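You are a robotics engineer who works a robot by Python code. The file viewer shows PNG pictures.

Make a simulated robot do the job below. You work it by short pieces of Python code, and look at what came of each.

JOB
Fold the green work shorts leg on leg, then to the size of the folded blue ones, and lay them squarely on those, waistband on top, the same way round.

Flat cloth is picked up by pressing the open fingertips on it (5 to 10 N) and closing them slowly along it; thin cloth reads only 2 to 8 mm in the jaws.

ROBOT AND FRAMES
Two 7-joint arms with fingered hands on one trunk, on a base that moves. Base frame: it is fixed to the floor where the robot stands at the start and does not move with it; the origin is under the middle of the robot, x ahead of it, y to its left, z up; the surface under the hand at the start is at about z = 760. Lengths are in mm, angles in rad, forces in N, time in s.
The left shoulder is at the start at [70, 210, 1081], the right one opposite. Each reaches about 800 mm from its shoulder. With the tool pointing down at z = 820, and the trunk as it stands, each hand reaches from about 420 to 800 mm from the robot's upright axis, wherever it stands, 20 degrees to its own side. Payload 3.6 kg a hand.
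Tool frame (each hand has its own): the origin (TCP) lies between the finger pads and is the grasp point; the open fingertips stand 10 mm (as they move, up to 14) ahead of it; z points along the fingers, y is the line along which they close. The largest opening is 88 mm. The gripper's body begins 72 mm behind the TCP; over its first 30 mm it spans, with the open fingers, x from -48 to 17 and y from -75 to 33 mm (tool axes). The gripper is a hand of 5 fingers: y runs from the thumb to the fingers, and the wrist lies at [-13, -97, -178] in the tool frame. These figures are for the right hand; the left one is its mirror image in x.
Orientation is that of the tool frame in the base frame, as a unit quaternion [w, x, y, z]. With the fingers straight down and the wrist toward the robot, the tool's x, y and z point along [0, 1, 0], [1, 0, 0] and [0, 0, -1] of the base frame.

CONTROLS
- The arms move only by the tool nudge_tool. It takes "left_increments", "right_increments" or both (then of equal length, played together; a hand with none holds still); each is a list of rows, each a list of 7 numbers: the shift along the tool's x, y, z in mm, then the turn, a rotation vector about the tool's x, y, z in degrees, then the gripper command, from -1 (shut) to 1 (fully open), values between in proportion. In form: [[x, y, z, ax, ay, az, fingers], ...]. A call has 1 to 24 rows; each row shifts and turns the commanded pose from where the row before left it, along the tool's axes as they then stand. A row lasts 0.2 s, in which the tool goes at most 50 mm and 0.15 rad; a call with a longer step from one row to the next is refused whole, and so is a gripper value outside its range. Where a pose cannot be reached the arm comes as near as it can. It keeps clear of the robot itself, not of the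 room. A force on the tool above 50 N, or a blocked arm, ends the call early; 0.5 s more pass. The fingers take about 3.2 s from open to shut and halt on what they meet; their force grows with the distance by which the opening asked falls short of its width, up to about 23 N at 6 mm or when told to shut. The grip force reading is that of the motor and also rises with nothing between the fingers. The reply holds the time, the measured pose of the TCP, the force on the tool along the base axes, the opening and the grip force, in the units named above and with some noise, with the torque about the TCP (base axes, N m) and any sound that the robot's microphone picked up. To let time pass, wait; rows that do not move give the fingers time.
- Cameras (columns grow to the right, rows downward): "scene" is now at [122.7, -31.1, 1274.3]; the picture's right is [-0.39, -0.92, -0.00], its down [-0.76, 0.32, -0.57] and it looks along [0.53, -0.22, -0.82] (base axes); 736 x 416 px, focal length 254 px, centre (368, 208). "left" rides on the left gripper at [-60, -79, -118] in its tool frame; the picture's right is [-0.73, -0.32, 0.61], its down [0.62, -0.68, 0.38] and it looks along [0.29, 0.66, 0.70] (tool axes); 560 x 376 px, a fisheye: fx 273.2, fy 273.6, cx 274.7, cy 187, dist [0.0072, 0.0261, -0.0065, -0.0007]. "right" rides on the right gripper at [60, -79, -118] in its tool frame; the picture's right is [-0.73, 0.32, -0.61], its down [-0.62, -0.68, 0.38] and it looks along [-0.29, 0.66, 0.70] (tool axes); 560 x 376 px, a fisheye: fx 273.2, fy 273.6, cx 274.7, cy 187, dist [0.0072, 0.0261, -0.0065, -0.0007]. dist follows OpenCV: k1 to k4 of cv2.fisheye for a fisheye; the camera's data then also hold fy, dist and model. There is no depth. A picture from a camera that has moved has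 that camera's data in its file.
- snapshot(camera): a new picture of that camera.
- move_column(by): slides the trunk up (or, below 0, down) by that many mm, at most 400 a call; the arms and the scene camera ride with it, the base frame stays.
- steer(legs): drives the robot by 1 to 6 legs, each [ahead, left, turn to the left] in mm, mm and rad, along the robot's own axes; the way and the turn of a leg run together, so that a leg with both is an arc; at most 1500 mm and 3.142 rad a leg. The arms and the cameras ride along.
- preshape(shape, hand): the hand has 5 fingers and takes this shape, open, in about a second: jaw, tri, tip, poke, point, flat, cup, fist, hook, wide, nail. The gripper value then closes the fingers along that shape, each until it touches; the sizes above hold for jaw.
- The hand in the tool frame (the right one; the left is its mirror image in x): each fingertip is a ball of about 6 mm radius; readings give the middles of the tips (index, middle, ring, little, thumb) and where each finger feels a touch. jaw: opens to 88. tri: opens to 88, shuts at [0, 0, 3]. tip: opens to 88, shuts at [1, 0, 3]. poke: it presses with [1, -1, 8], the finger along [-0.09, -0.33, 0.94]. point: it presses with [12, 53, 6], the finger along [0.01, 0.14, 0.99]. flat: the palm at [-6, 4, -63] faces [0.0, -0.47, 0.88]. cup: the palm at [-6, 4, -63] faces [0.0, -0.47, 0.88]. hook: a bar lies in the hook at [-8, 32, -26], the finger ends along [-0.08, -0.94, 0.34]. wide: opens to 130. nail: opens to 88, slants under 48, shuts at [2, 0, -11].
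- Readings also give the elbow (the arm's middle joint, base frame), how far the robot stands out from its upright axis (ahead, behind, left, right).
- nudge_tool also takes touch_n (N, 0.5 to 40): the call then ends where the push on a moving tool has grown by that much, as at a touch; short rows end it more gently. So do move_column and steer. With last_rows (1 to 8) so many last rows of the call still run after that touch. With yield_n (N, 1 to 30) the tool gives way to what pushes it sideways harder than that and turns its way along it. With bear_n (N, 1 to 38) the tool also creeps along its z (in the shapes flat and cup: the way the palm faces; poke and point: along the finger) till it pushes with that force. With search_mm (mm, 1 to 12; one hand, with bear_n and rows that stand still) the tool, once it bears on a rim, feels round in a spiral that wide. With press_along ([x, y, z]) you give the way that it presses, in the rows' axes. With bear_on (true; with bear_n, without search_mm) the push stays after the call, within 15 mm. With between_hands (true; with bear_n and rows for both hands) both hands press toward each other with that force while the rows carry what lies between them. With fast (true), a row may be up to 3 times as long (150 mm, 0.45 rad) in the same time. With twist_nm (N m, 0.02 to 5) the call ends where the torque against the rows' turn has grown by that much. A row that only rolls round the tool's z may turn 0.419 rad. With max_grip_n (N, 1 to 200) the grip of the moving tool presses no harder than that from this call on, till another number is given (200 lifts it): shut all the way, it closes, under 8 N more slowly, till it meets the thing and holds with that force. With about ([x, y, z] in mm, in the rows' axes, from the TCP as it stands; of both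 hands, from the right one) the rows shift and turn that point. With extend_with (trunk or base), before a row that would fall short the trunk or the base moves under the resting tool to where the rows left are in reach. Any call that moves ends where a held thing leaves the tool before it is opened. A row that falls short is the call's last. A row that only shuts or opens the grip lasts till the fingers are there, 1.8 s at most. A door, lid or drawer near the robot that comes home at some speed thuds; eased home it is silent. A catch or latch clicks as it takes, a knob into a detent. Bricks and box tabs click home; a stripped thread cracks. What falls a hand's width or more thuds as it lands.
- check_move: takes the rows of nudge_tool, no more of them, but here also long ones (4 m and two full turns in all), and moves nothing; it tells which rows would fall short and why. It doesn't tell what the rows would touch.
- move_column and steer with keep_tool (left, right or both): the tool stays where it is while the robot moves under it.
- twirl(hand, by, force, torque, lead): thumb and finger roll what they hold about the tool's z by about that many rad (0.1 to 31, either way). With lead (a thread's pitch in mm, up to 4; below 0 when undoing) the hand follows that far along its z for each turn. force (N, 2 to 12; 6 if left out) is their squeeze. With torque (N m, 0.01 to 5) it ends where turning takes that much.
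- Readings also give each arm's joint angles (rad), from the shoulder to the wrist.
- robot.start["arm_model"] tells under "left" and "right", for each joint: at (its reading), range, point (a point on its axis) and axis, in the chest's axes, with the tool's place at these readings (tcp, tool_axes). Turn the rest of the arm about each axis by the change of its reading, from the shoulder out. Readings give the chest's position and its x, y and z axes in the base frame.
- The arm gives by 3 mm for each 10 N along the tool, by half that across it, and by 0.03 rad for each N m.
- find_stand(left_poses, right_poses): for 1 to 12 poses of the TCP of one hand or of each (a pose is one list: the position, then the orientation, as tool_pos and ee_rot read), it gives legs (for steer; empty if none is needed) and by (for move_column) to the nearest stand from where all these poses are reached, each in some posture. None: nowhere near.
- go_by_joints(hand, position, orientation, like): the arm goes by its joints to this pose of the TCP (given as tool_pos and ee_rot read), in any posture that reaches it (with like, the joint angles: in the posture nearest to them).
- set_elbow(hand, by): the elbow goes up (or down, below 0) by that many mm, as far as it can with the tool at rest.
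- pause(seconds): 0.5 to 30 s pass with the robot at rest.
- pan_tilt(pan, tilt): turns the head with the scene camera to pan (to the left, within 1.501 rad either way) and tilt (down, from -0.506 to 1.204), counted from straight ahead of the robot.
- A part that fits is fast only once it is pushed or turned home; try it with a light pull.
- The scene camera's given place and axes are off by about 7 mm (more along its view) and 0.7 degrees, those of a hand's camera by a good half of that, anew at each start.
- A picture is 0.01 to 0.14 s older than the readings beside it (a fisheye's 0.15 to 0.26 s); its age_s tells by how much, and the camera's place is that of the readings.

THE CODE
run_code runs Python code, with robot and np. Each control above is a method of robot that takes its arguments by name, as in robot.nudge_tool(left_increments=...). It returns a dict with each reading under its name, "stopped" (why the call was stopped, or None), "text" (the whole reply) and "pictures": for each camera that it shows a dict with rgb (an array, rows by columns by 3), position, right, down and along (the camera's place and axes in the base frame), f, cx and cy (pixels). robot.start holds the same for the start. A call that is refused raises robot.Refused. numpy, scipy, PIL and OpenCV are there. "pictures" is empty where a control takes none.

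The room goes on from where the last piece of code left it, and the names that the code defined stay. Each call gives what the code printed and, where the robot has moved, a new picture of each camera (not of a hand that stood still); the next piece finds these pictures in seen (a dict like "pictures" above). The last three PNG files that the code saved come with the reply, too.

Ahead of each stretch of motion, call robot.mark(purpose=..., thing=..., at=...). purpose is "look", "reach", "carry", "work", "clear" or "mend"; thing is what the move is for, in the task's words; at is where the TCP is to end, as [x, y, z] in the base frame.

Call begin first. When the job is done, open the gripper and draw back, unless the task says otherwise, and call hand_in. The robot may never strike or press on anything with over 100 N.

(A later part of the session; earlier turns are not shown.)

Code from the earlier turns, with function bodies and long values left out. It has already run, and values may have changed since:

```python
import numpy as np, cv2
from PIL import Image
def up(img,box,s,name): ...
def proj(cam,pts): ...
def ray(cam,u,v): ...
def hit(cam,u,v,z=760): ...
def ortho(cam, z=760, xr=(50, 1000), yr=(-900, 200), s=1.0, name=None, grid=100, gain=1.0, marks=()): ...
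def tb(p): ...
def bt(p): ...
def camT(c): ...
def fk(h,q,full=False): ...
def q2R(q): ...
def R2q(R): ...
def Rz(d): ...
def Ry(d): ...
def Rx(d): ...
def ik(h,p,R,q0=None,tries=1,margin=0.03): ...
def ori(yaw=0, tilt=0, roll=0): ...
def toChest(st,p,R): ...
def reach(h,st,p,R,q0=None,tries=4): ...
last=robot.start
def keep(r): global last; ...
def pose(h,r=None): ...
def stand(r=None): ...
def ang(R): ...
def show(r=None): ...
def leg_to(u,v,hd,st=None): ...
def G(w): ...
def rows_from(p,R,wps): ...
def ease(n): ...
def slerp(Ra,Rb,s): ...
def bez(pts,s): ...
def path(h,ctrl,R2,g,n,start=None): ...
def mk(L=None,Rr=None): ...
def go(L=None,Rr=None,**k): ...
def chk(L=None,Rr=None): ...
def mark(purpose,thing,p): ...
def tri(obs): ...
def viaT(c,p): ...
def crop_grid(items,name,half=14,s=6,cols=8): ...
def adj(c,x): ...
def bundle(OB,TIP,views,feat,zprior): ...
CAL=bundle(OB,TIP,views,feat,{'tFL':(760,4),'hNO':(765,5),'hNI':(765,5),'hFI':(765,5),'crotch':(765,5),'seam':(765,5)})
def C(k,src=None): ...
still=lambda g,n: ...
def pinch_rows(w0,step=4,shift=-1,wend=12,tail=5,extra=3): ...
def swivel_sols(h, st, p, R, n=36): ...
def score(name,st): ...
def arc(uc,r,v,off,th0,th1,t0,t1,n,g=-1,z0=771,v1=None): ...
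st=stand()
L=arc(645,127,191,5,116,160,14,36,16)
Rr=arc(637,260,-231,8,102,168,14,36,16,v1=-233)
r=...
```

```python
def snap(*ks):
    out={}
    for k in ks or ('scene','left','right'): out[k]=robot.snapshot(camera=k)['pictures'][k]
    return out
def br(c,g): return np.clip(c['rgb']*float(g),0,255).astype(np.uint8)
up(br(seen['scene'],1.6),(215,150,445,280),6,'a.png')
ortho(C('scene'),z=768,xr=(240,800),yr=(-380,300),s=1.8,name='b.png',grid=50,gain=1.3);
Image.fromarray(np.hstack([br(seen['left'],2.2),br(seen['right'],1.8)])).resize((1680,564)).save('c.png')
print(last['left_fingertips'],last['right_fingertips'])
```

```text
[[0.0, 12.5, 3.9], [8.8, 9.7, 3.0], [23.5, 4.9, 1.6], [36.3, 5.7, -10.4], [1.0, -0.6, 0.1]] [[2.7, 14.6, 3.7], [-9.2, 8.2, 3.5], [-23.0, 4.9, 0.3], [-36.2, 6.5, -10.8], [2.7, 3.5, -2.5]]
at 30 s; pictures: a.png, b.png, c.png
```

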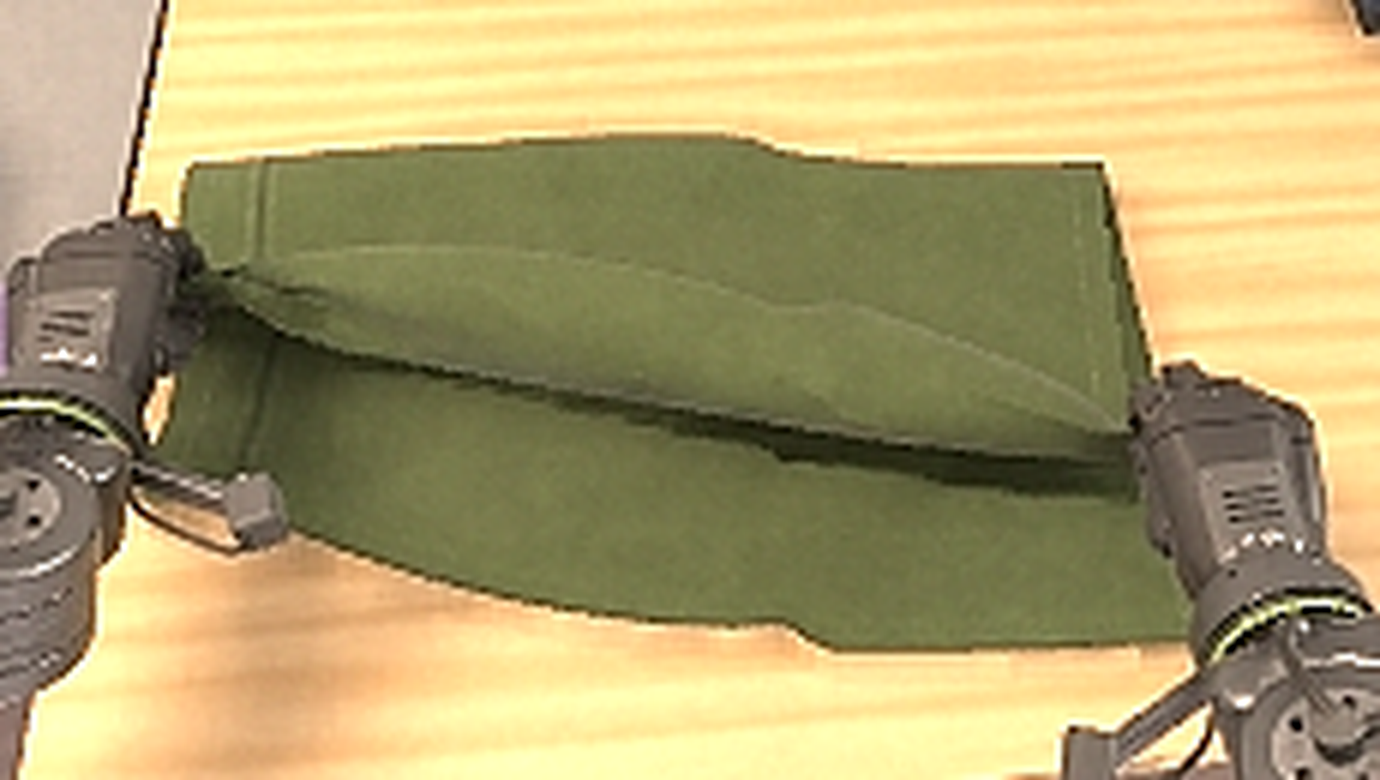

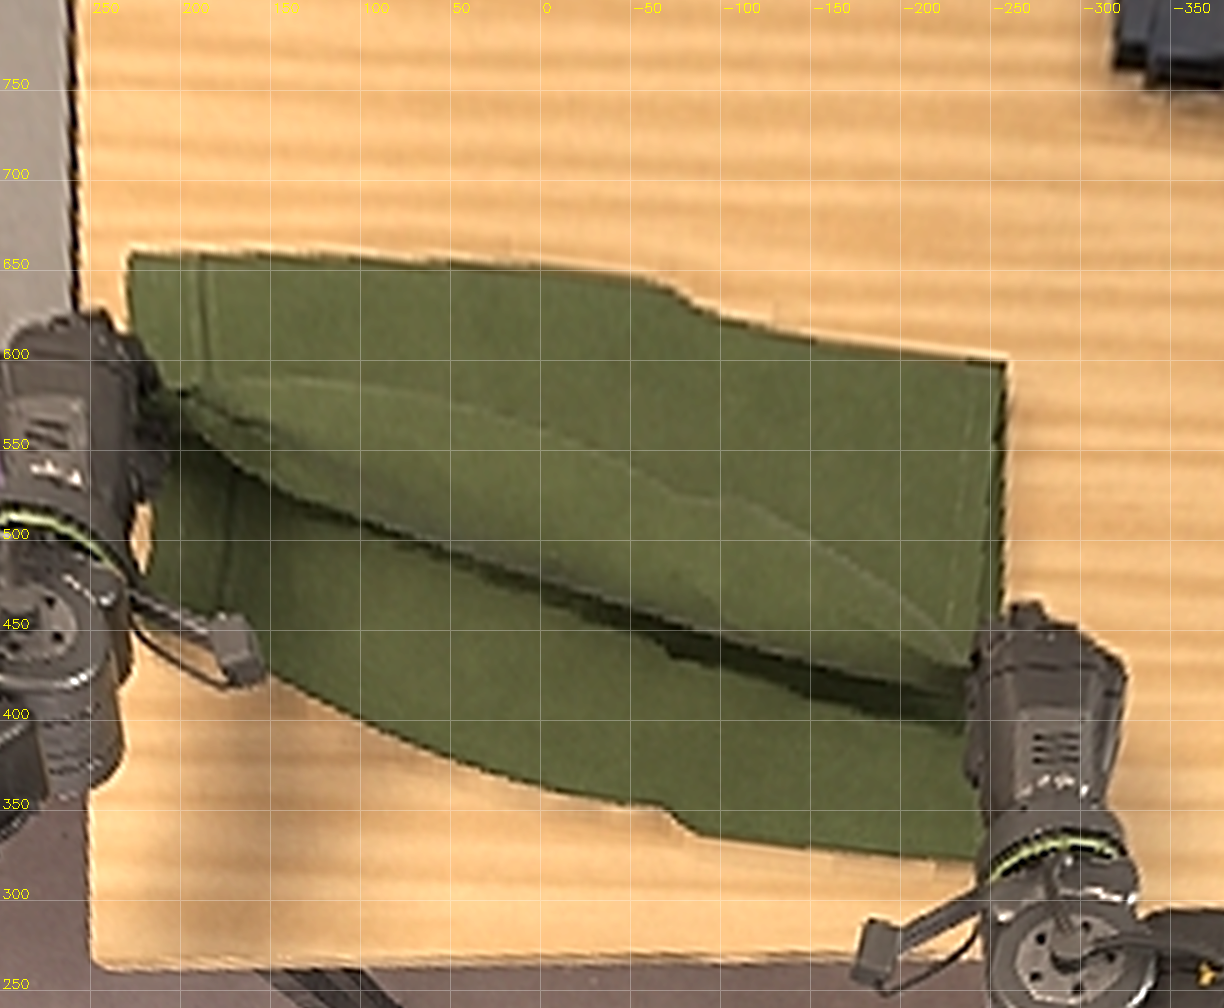

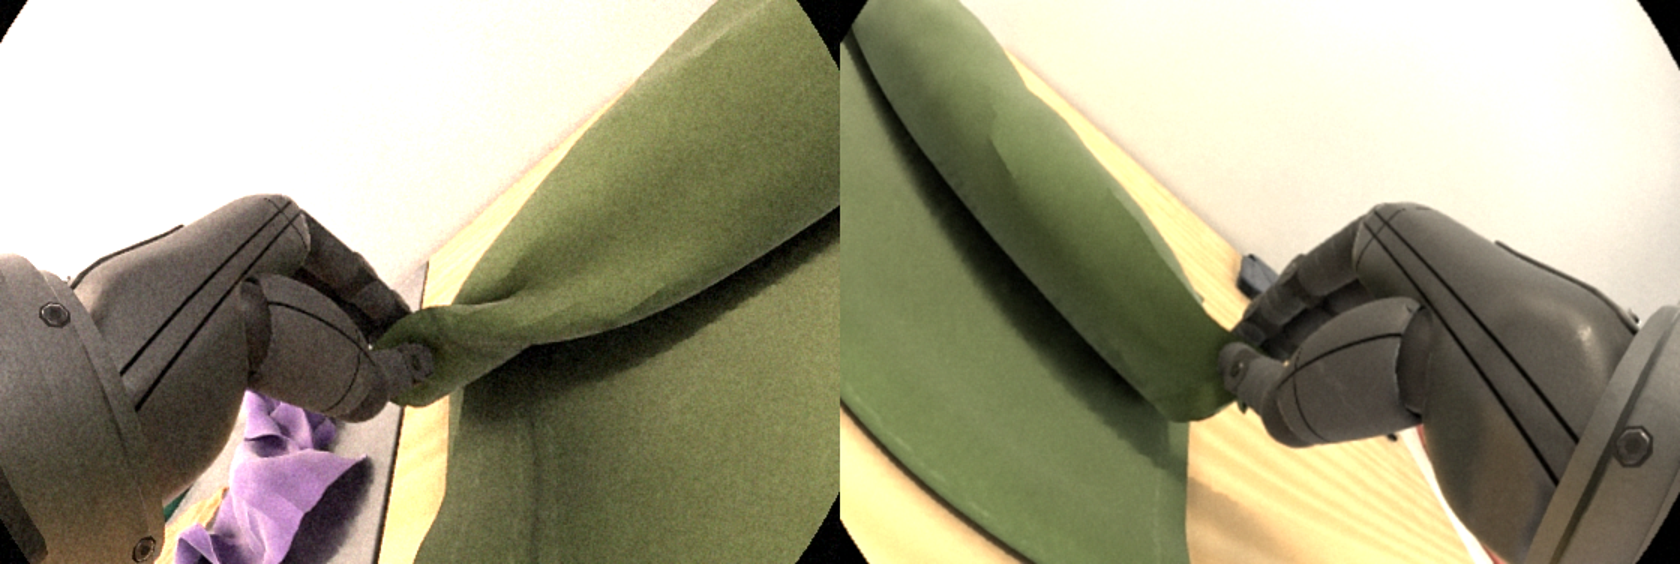

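```python
def A(k,src=None): return adj((src or seen)[k],CAL[k])
print('notch',tri([(A('scene'),(215+835/6,150+302/6)),(A('right'),(137,64))]))
print('notch2',tri([(A('scene'),(215+780/6,150+308/6)),(A('right'),(123,56))]))
up(br(seen['right'],1.8),(0,0,300,300),3,'a.png')
up(br(seen['left'],2.2),(230,0,560,300),3,'b.png')
```

```text
notch (array([ 463.4, -100.2,  841.9]), [array([-1.9,  1.4]), array([7.7, 2.4])])
notch2 (array([469.6, -79.3, 836.6]), [array([-0.6,  0.5]), array([2.5, 0.7])])
at 30 s; pictures: a.png, b.png
```

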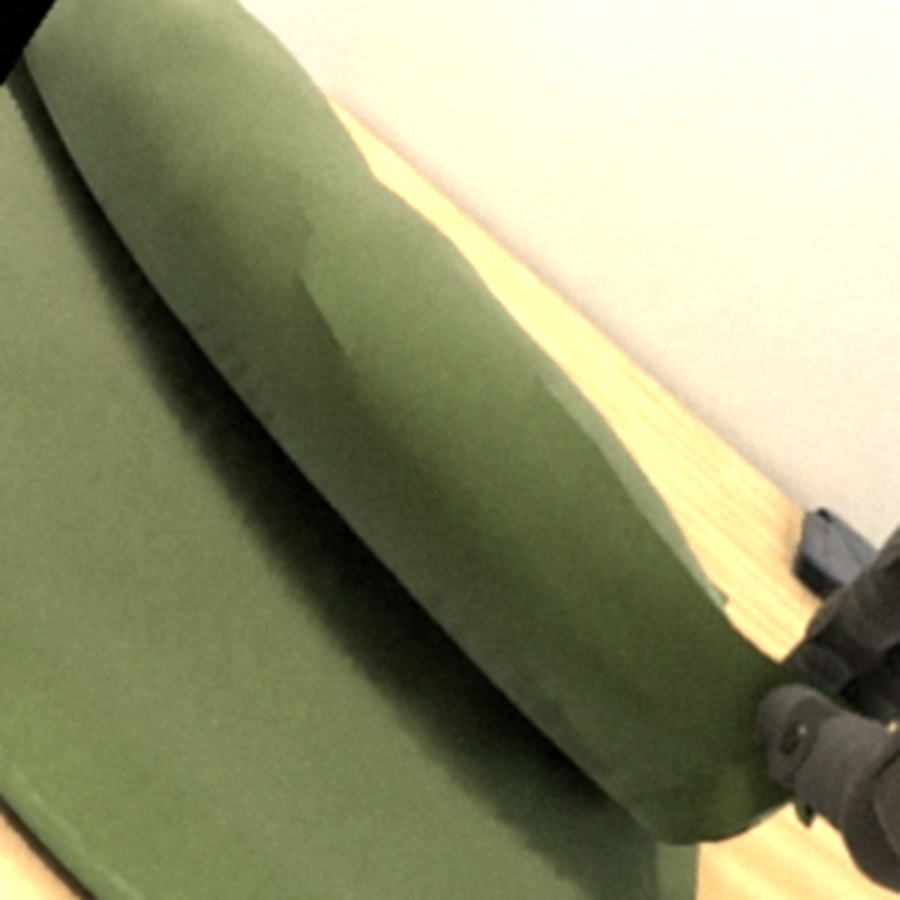

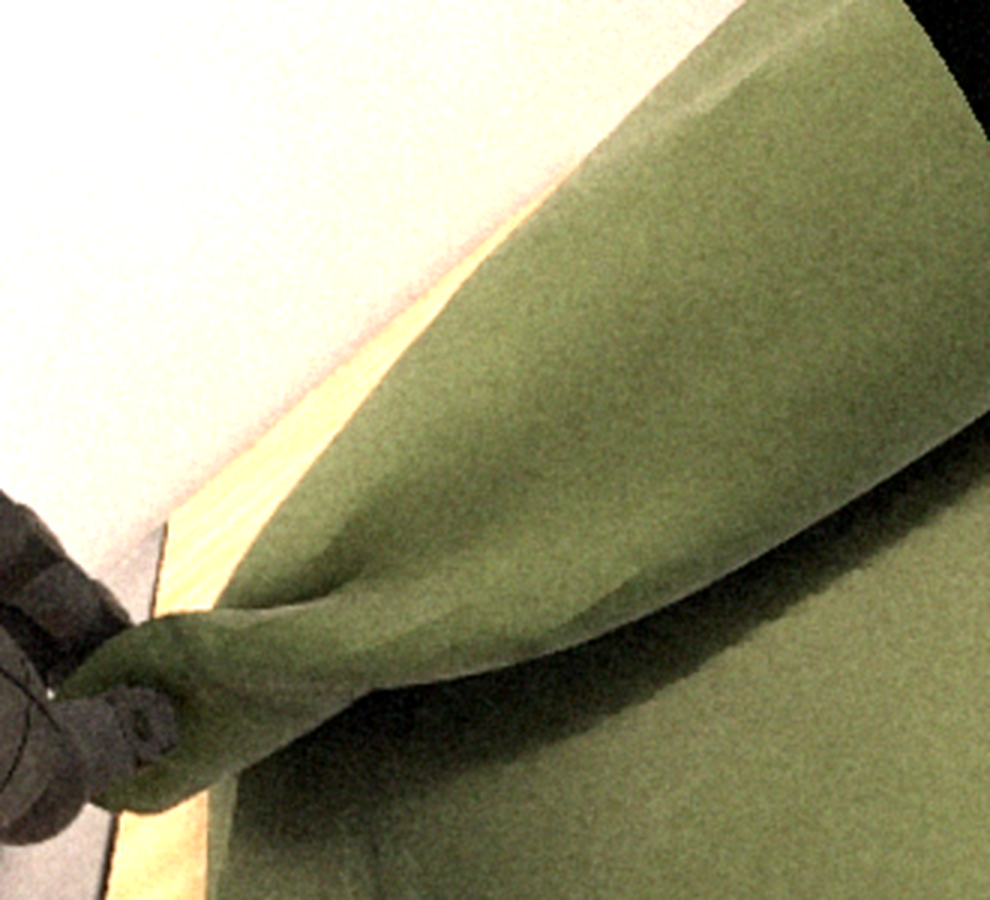

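```python
L=path('left',[[519,190,797]],ori(0,36),-1,4); Rr=path('right',[[374,-234,797]],ori(0,36),-1,4)
L+=[(L[-1][0],L[-1][1],G(40))]*2; Rr+=[(Rr[-1][0],Rr[-1][1],G(40))]*2
r=chk(L,Rr)
if 'short' not in r['text']:
    r=go(L,Rr); Q=snap()
    up(br(Q['scene'],1.6),(215,150,445,280),6,'a.png')
    ortho(C('scene',Q),z=768,xr=(240,800),yr=(-380,300),s=1.8,name='b.png',grid=50,gain=1.3);
```

```text
every row is in reach
left fingertips at the last pose, as now bent (base frame): [[564.0, -16.0, 800.0], [566.0, -7.0, 799.0], [566.0, 10.0, 798.0], [565.0, 23.0, 808.0], [553.0, -10.0, 796.0]]
right fingertips at the last pose, as now bent (base frame): [[277.0, -357.0, 801.0], [269.0, -366.0, 799.0], [259.0, -378.0, 799.0], [250.0, -388.0, 808.0], [266.0, -352.0, 800.0]]
t 32.7 stopped None stand [ -69.5  -92.1   14.9 1193.7]
  left [518.7 190.5 796.7] ypr [ 0.3 35.8  0. ] F [ 0.2 -0.7  0.1] w 40.7 gf 0.0 q [ 0.94  0.6  -1.62  1.36 -0.63 -0.62  1.99] elb [ 116.  330. 1033.]
  right [ 374.5 -235.   796.3] ypr [-0.1 36.4 -0.2] F [-0.3 -0.2  1. ] w 39.9 gf 0.1 q [ 0.02  0.99 -1.09  2.13 -0.91 -1.32  1.85] elb [ 129. -506. 1004.]
at 33 s; pictures: scene, right, left, a.png, b.png
```

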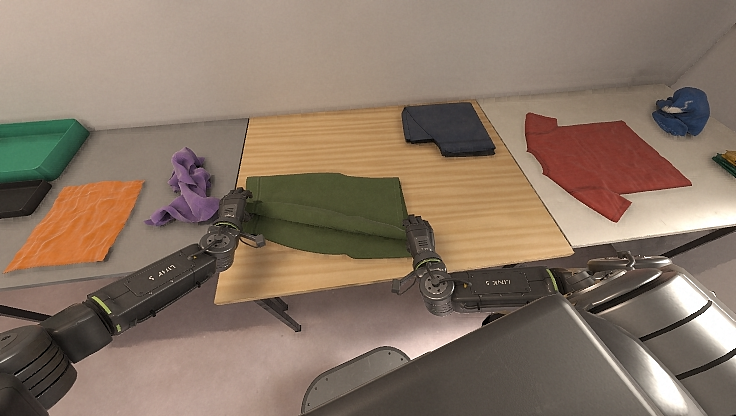

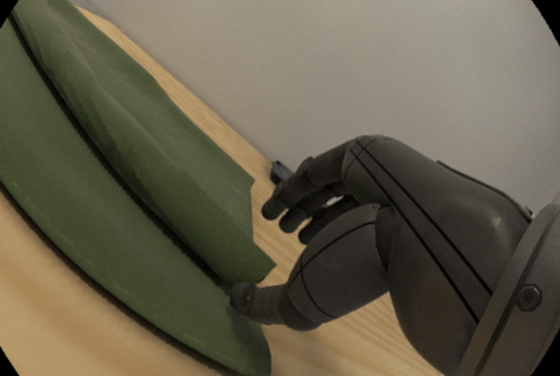

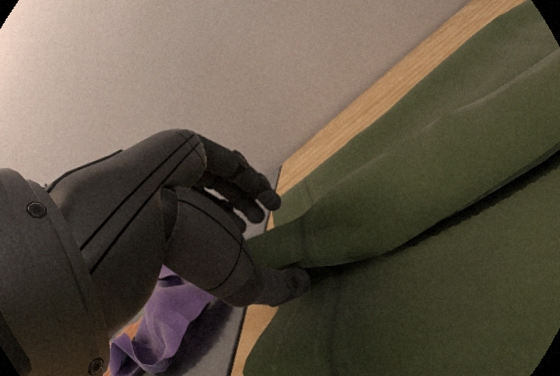

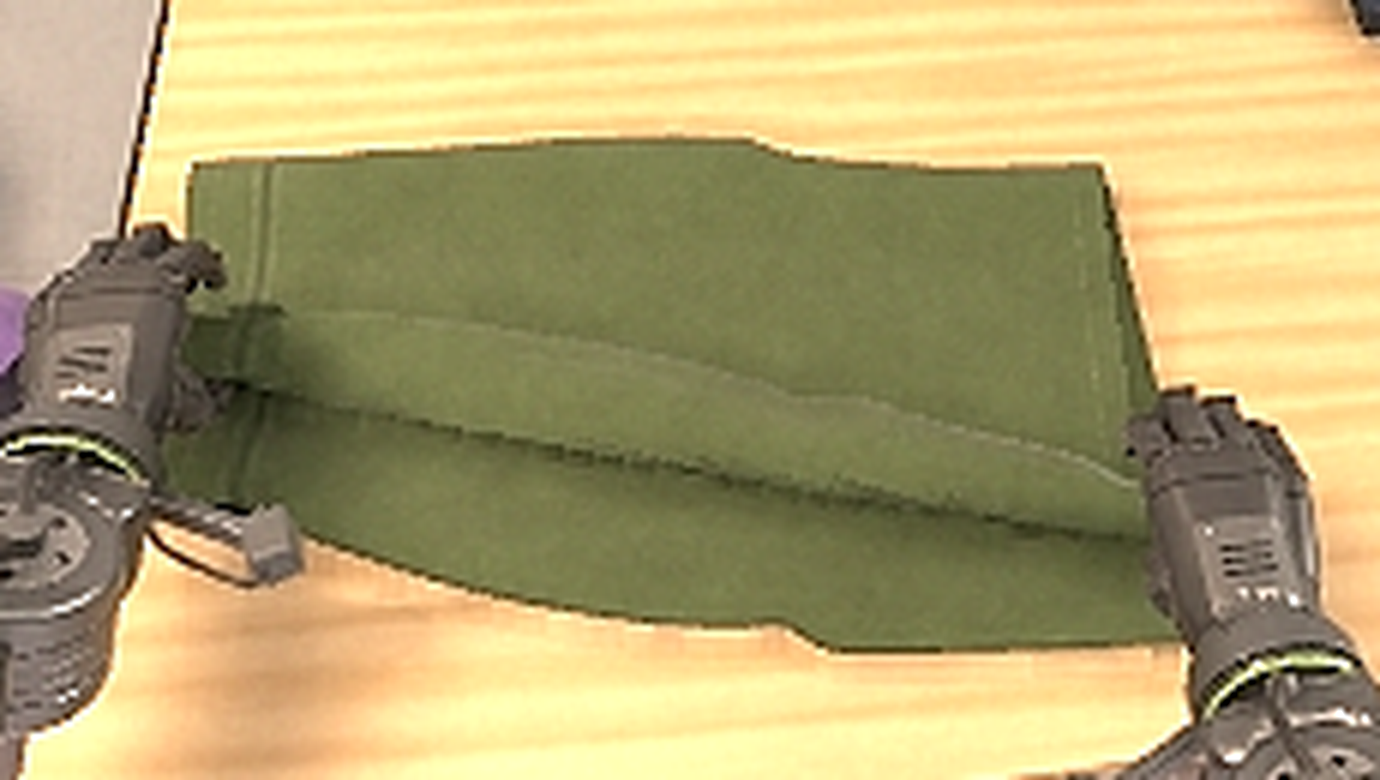

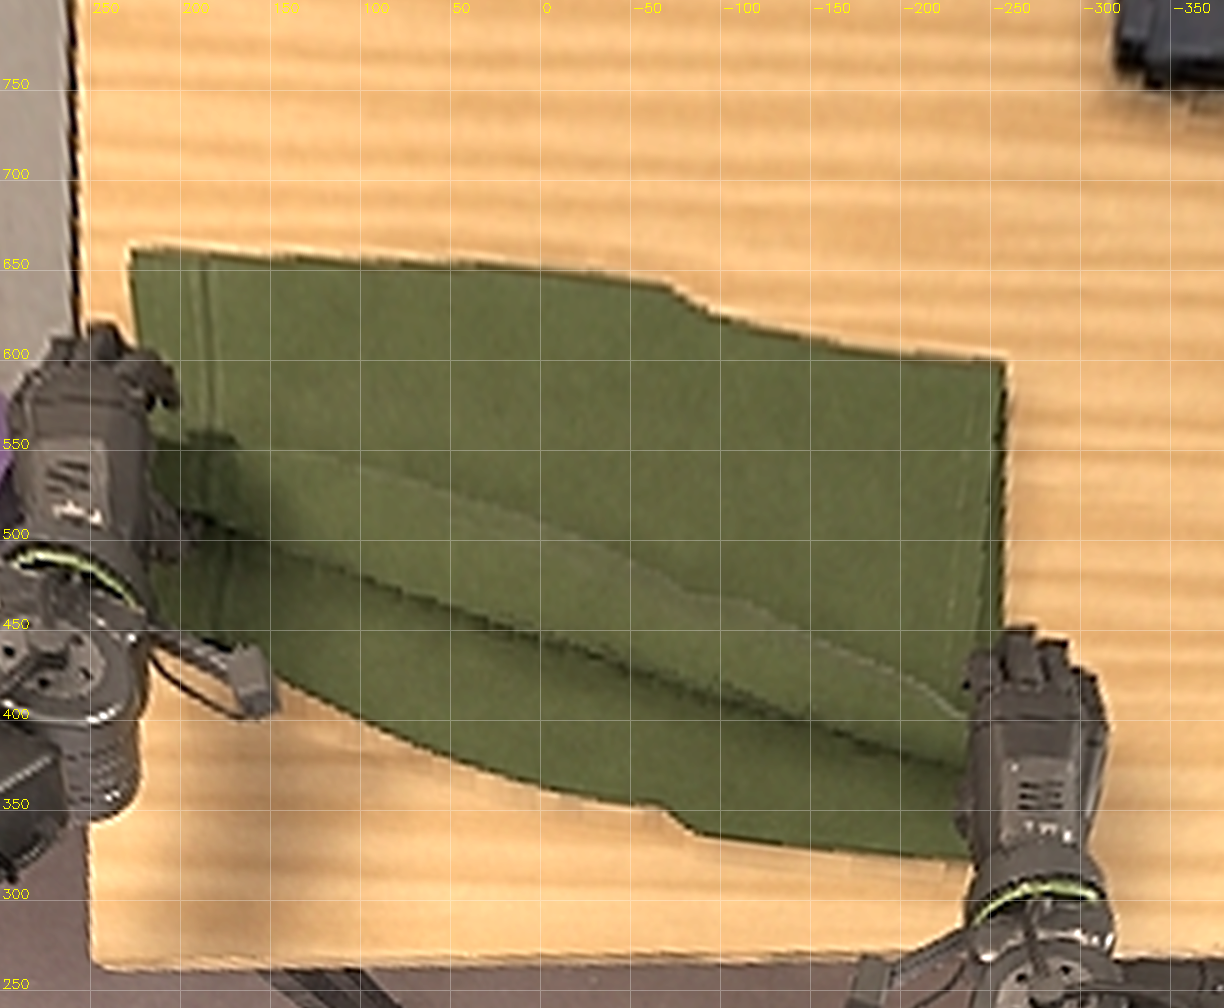

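```python
P4={k:dict(v) for k,v in seen.items()}
up(br(seen['right'],1.8),(0,0,320,330),3,'a.png')
up(br(seen['left'],2.4),(220,0,560,330),3,'b.png')
ims=[ortho(C(k),z=785,xr=(280,700),yr=(-300,260),s=1.2,grid=50,gain=g) for k,g in (('scene',1.5),('left',2.3),('right',1.8))]
Image.fromarray(np.vstack([np.hstack(ims[:2]),np.hstack([ims[2],ims[2]*0])])).save('c.png')
```

```text
at 33 s; pictures: a.png, b.png, c.png
```

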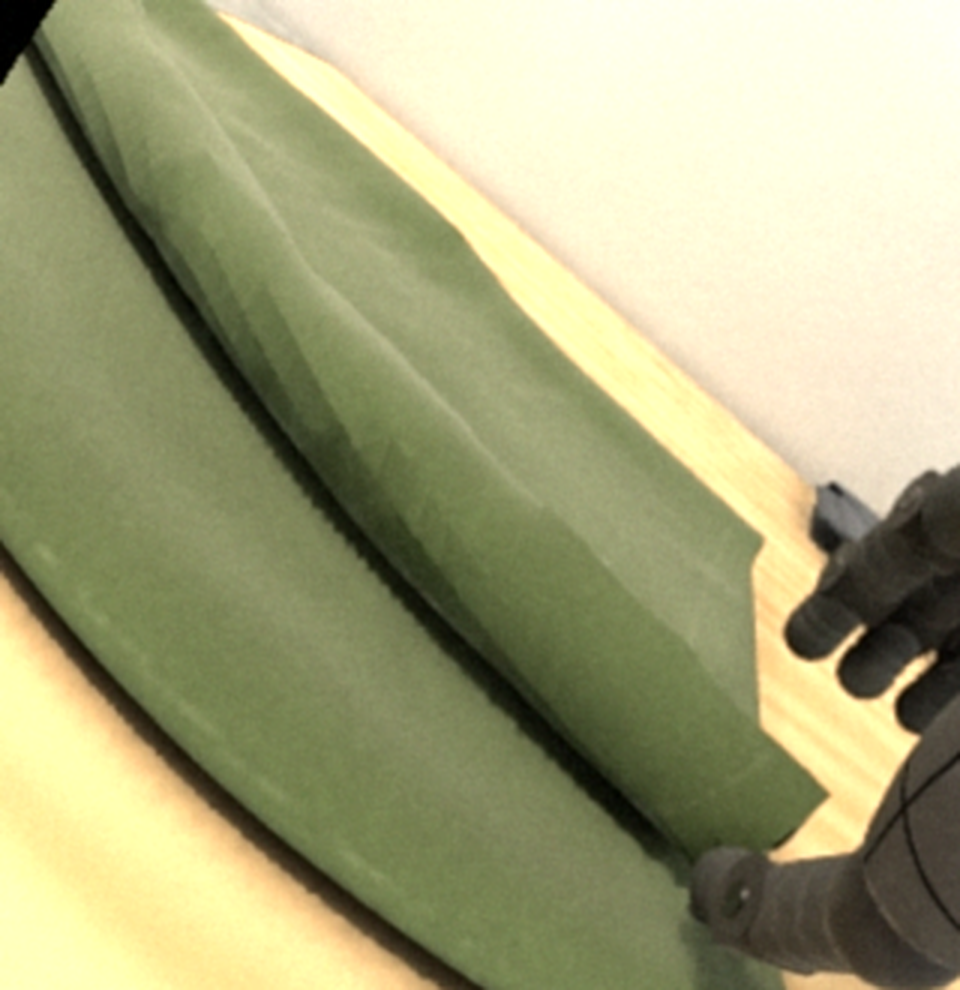

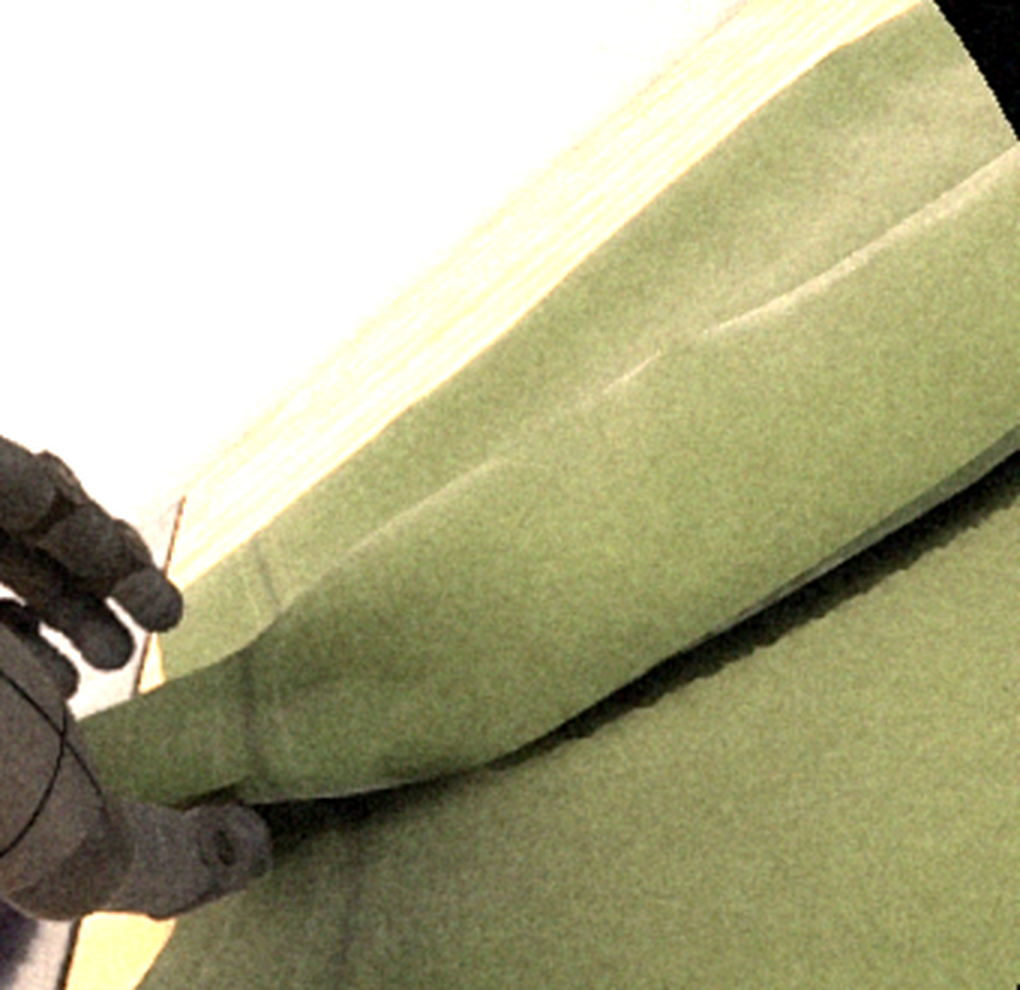

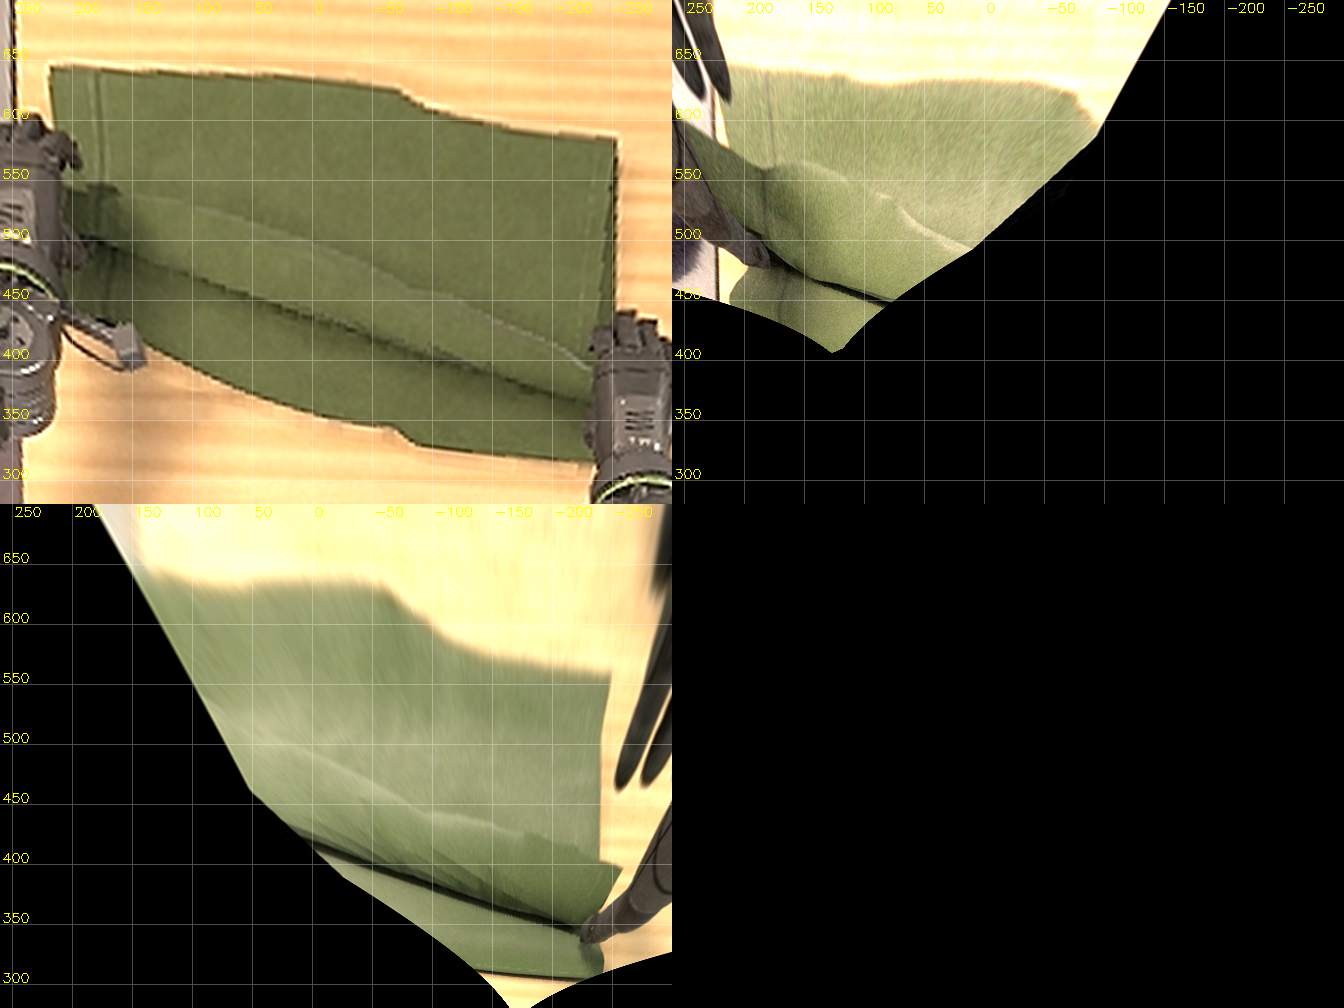

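```python
mark('mend','green work shorts: turned-back edge of the top leg',[400,-110,790])
FT=np.array([0,45.5,3.0])
def tcp_for(tip,R,f=FT): return np.array(tip,float)-R@f
RL=ori(-18,-11); RR=ori(-10,-11)
tL=np.array([545,62,780.]); tR=np.array([466,-128,780.])
pL=tcp_for(tL,RL); pR=tcp_for(tR,RR); print(pL,pR)
L=path('left',[[505,190,850],pL+[0,0,70],pL],RL,G(80),14); Rr=path('right',[[368,-235,850],pR+[0,0,70],pR],RR,G(80),14)
dL=np.array([-0.94,0.34,0]); dR=np.array([-0.96,0.28,0])
L2=[(pL+dL*d+[0,0,z],RL,G(80)) for d,z in ((40,0),(80,2),(110,15),(120,50))]; R2=[(pR+dR*d+[0,0,z],RR,G(80)) for d,z in ((40,0),(80,2),(105,15),(110,50))]
r=chk(L+L2,Rr+R2)
```

```text
[503.06638713  75.62505676 791.62669084] [ 422.57824077 -120.3435723   791.62669084]
right hand would fall short: row 10, 11, 12, 13, 14, 18 (row 10: the arm would meet the robot's body; short by 11.0 mm and 0.052 rad; another posture of the arm reaches the last pose; with extend_with the robot looks for a place from which the rows are in reach)
left fingertips at the last pose, as now bent (base frame): [[422.0, -53.0, 833.0], [431.0, -42.0, 833.0], [440.0, -32.0, 836.0], [452.0, -24.0, 845.0], [385.0, -16.0, 844.0]]
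right fingertips at the last pose, as now bent (base frame): [[287.0, -207.0, 833.0], [280.0, -219.0, 834.0], [273.0, -231.0, 837.0], [269.0, -244.0, 846.0], [240.0, -184.0, 844.0]]
at 33 s; pictures: scene
```

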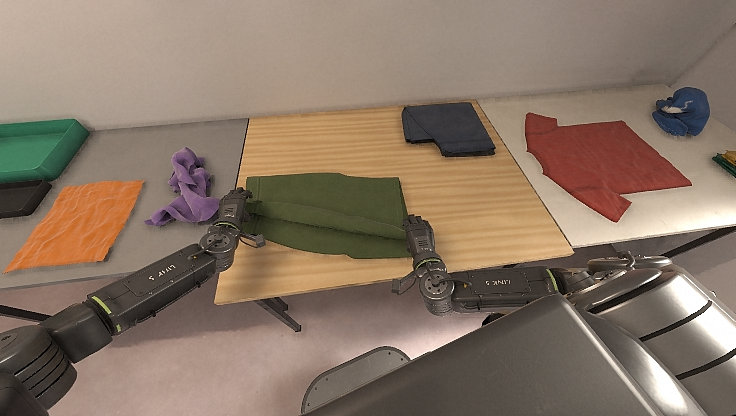

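```python
RL=ori(-20,-11); RR=ori(3,-11)
tL=np.array([553,82,780.]); tR=np.array([458,-140,780.])
pL=tcp_for(tL,RL); pR=tcp_for(tR,RR); print(pL,pR)
L=path('left',[[505,190,850],pL+[0,0,70],pL],RL,G(80),14); Rr=path('right',[[368,-235,850],pR+[0,0,70],pR],RR,G(80),14)
dL=np.array([-0.94,0.34,0]); dR=np.array([-0.97,0.24,0])
L2=[(pL+dL*d+[0,0,z],RL,G(80)) for d,z in ((40,0),(80,2),(110,15),(120,50))]; R2=[(pR+dR*d+[0,0,z],RR,G(80)) for d,z in ((40,0),(80,2),(100,15),(105,50))]
r=chk(L+L2,Rr+R2)
if 'short' not in r['text']:
    r=go(L,Rr); Q=snap()
    up(br(Q['scene'],1.6),(215,130,445,280),5,'a.png')
    Image.fromarray(np.hstack([br(Q['left'],2.2),br(Q['right'],1.8)])).resize((1680,564)).save('c.png')
```

```text
[511.56743958  97.08021872 791.62669084] [ 413.96881616 -142.30757656  791.62669084]
right hand would fall short: row 10, 11, 12, 13, 14, 18 (row 10: the arm would meet the robot's body; short by 5.0 mm and 0.017 rad; another posture of the arm reaches the last pose; with extend_with the robot looks for a place from which the rows are in reach)
left fingertips at the last pose, as now bent (base frame): [[437.0, -37.0, 833.0], [447.0, -26.0, 833.0], [456.0, -16.0, 836.0], [468.0, -9.0, 845.0], [402.0, 1.0, 844.0]]
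right fingertips at the last pose, as now bent (base frame): [[274.0, -225.0, 833.0], [269.0, -239.0, 834.0], [266.0, -252.0, 837.0], [265.0, -266.0, 846.0], [223.0, -214.0, 844.0]]
at 33 s; pictures: scene
```

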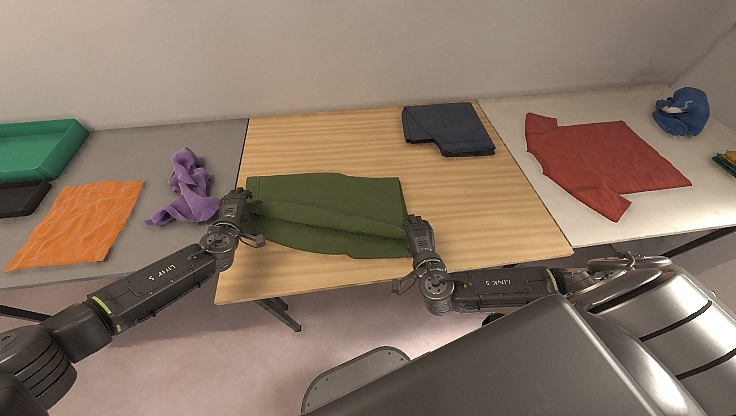

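```python
def short(L=None,Rr=None):
    t=robot.check_move(**mk(L,Rr))['text']; return ' | '.join(l[:170] for l in t.split('\n') if 'short' in l or 'reach' in l[:22])
for yaw,tilt in ((3,-11),(15,-11),(25,-11),(10,-5),(10,0),(-10,-5)):
    RR=ori(yaw,tilt); pR=tcp_for(tR,RR)
    Rr=path('right',[[368,-235,850],pR+[0,0,70],pR],RR,G(80),14)
    R2=[(pR+dR*d+[0,0,z],RR,G(80)) for d,z in ((40,0),(80,2),(100,15),(105,50))]
    print(yaw,tilt,short(None,Rr+R2), swivel_sols('right',stand(),pR,RR),swivel_sols('right',stand(),R2[2][0],RR))
```

```text
3 -11 right hand would fall short: row 10, 11, 12, 13, 14, 18 (row 10: the arm would meet the robot's body; short by 5.0 mm and 0.017 rad; another posture of the arm reaches th (np.float64(0.717551682130799), (np.float64(0.7), np.float64(0.38), 387)) (np.float64(0.4962295830167103), (np.float64(0.92), np.float64(0.22), 317))
15 -11 every row is in reach (np.float64(0.8226826278917391), (np.float64(0.59), np.float64(0.45), 386)) (np.float64(0.5734059590263412), (np.float64(0.78), np.float64(0.17), 312))
25 -11 every row is in reach (np.float64(0.9057436358866242), (np.float64(0.49), np.float64(0.51), 389)) (np.float64(0.6492639278176555), (np.float64(0.76), np.float64(0.38), 312))
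10 -5 every row is in reach (np.float64(0.70390274446649), (np.float64(0.68), np.float64(0.3), 376)) (np.float64(0.45487852429460784), (np.float64(0.96), np.float64(0.1), 307))
10 0 every row is in reach (np.float64(0.6131247414479307), (np.float64(0.8), np.float64(0.3), 370)) (np.float64(0.33104210990530397), (np.float64(1.04), np.float64(-0.07), 304))
-10 -5 right hand would fall short: row 12, 13, 14, 15, 16, 17, 18 (row 12: the arm would meet the robot's body; short by 6.0 mm and 0.017 rad; another posture of the arm reache (np.float64(0.5626077656074261), (np.float64(0.8), np.float64(0.16), 387)) (np.float64(0.3421237489018718), (np.float64(0.99), np.float64(-0.06), 325))
at 33 s; pictures: scene
```

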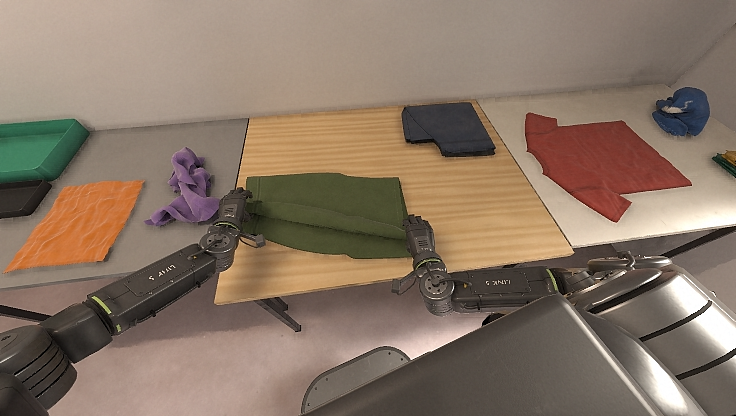

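```python
RL=ori(-18,-11); RR=ori(14,-10)
tL=np.array([551,72,780.]); tR=np.array([461,-134,780.])
pL=tcp_for(tL,RL); pR=tcp_for(tR,RR); print(pL,pR)
L=path('left',[[505,190,850],pL+[0,0,70],pL],RL,G(80),14); Rr=path('right',[[368,-235,850],pR+[0,0,70],pR],RR,G(80),14)
L2=[(pL+dL*d+[0,0,z],RL,G(80)) for d,z in ((40,0),(80,2),(110,15),(120,50))]; R2=[(pR+dR*d+[0,0,z],RR,G(80)) for d,z in ((40,0),(80,2),(100,15),(105,50))]
t=short(L+L2,Rr+R2); print(t)
if 'short' not in t:
    r=go(L,Rr); Q=snap()
    up(br(Q['scene'],1.6),(215,130,445,280),5,'a.png')
    Image.fromarray(np.hstack([br(Q['left'],2.2),br(Q['right'],1.8)])).resize((1680,564)).save('c.png')
```

```text
[509.06638713  85.62505676 791.62669084] [ 418.02772895 -144.71419052  790.85541534]
every row is in reach
t 36.0 stopped None stand [ -69.5  -92.1   14.9 1193.1]
  left [509.6  85.6 791.3] ypr [-18.1 -10.9   0.1] F [ 0.   0.8 -0.1] w 79.4 gf 0.1 q [ 1.41  0.18 -2.06  1.04  1.48 -0.61  0.44] elb [ 227.  236. 1130.]
  right [ 418.4 -144.5  790.7] ypr [ 14.2 -10.    0.3] F [ 0.2 -0.7  0.2] w 80.2 gf 0.1 q [ 0.52  0.78 -0.97  1.95  0.47 -1.31  1.  ] elb [ 228. -436.  998.]
at 36 s; pictures: scene, right, left, a.png, c.png
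```

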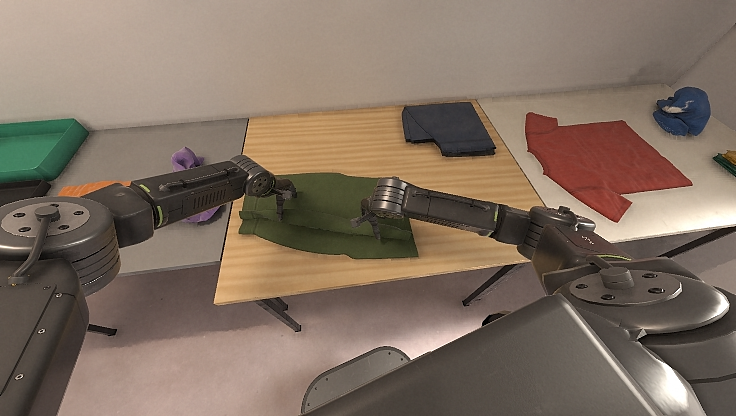

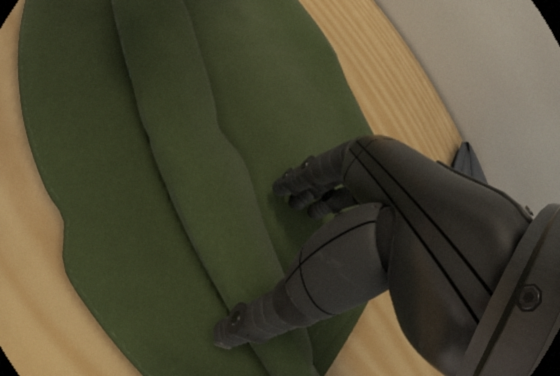

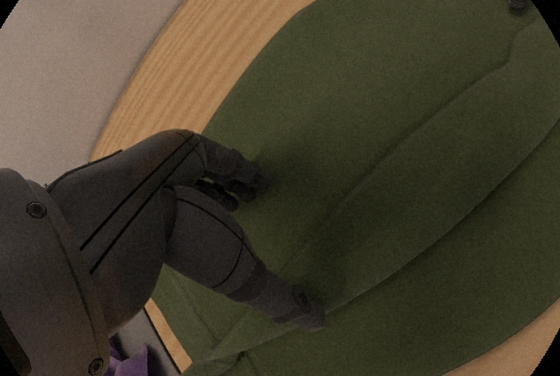

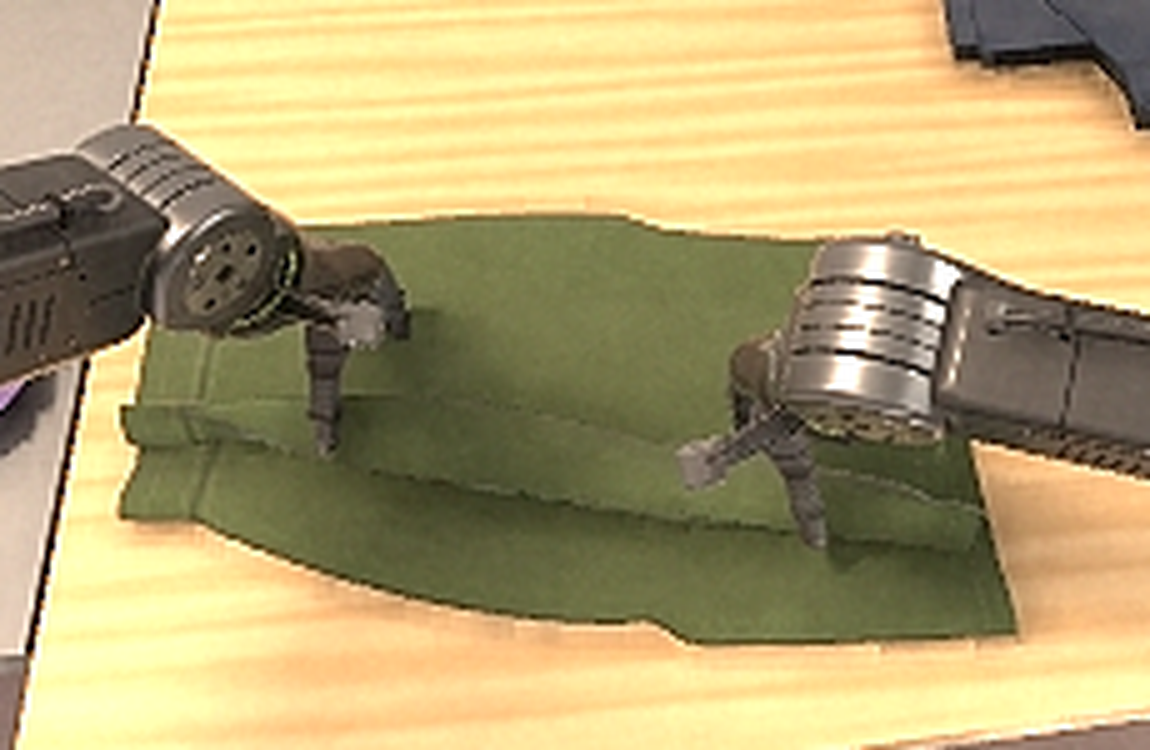

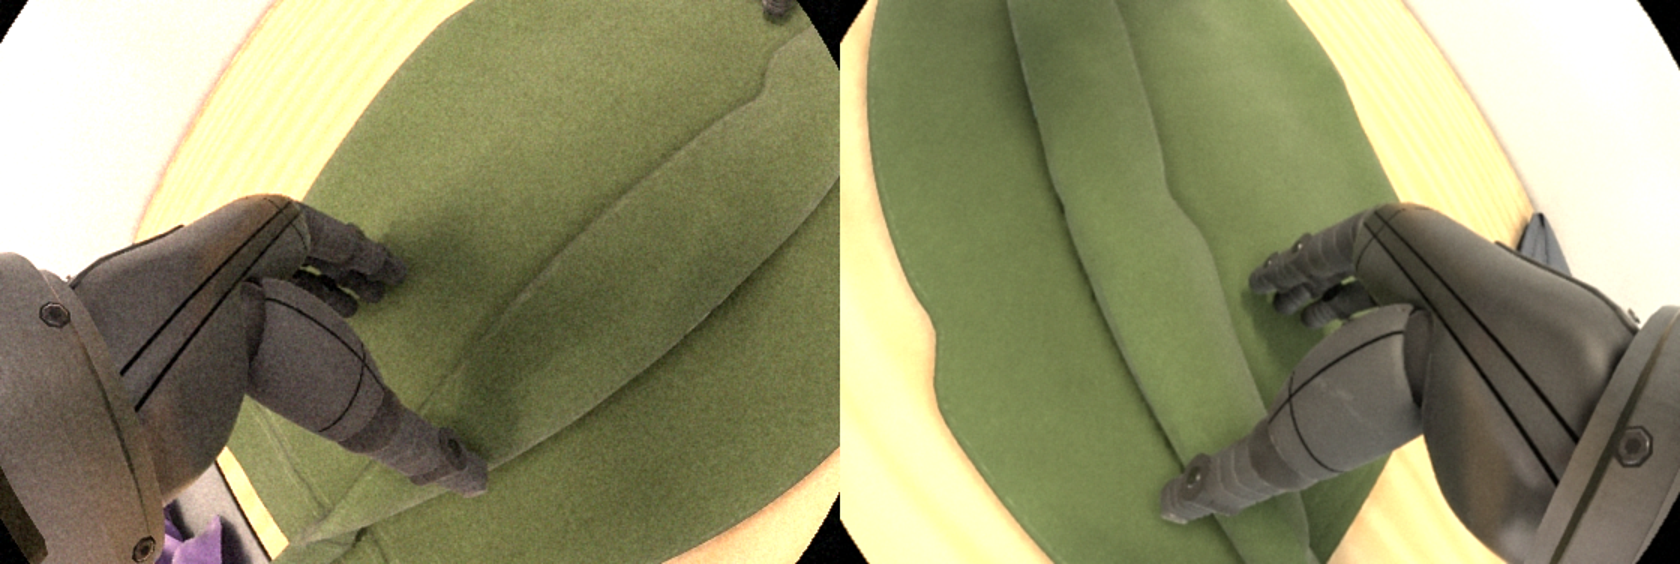

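```python
pL,RL=pose('left'); pR,RR=pose('right')
prof=[(6,0),(16,0),(28,0),(40,0),(52,0),(64,0),(76,1),(88,4),(98,10),(104,22),(106,38),(106,48)]
L=[(pL+dL*d*1.1+[0,0,z],RL,G(80)) for d,z in prof]; Rr=[(pR+dR*d*0.95+[0,0,z],RR,G(80)) for d,z in prof]
t=short(L,Rr); print(t)
if 'short' not in t:
    r=go(L,Rr); Q=snap()
    up(br(Q['scene'],1.6),(215,130,445,280),5,'a.png')
    ortho(C('scene',Q),z=770,xr=(240,800),yr=(-380,300),s=1.8,name='b.png',grid=50,gain=1.3);
```

```text
every row is in reach
t 39.6 stopped None stand [ -69.5  -92.1   14.9 1193. ]
  left [399.6 125.  838.7] ypr [-18.  -10.8   0. ] F [-0.1  0.5 -0.1] w 79.4 gf 0.1 q [ 1.61  0.56 -2.15  1.74  1.07 -0.68  0.92] elb [ 173.  337. 1189.]
  right [ 320.7 -119.4  838.6] ypr [ 14.  -10.   -0.1] F [-0.  -0.5 -0.3] w 80.2 gf 0.1 q [ 1.15  0.85 -1.77  2.32  0.53 -1.42  1.64] elb [ 299. -430. 1096.]
at 40 s; pictures: scene, right, left, a.png, b.png
```

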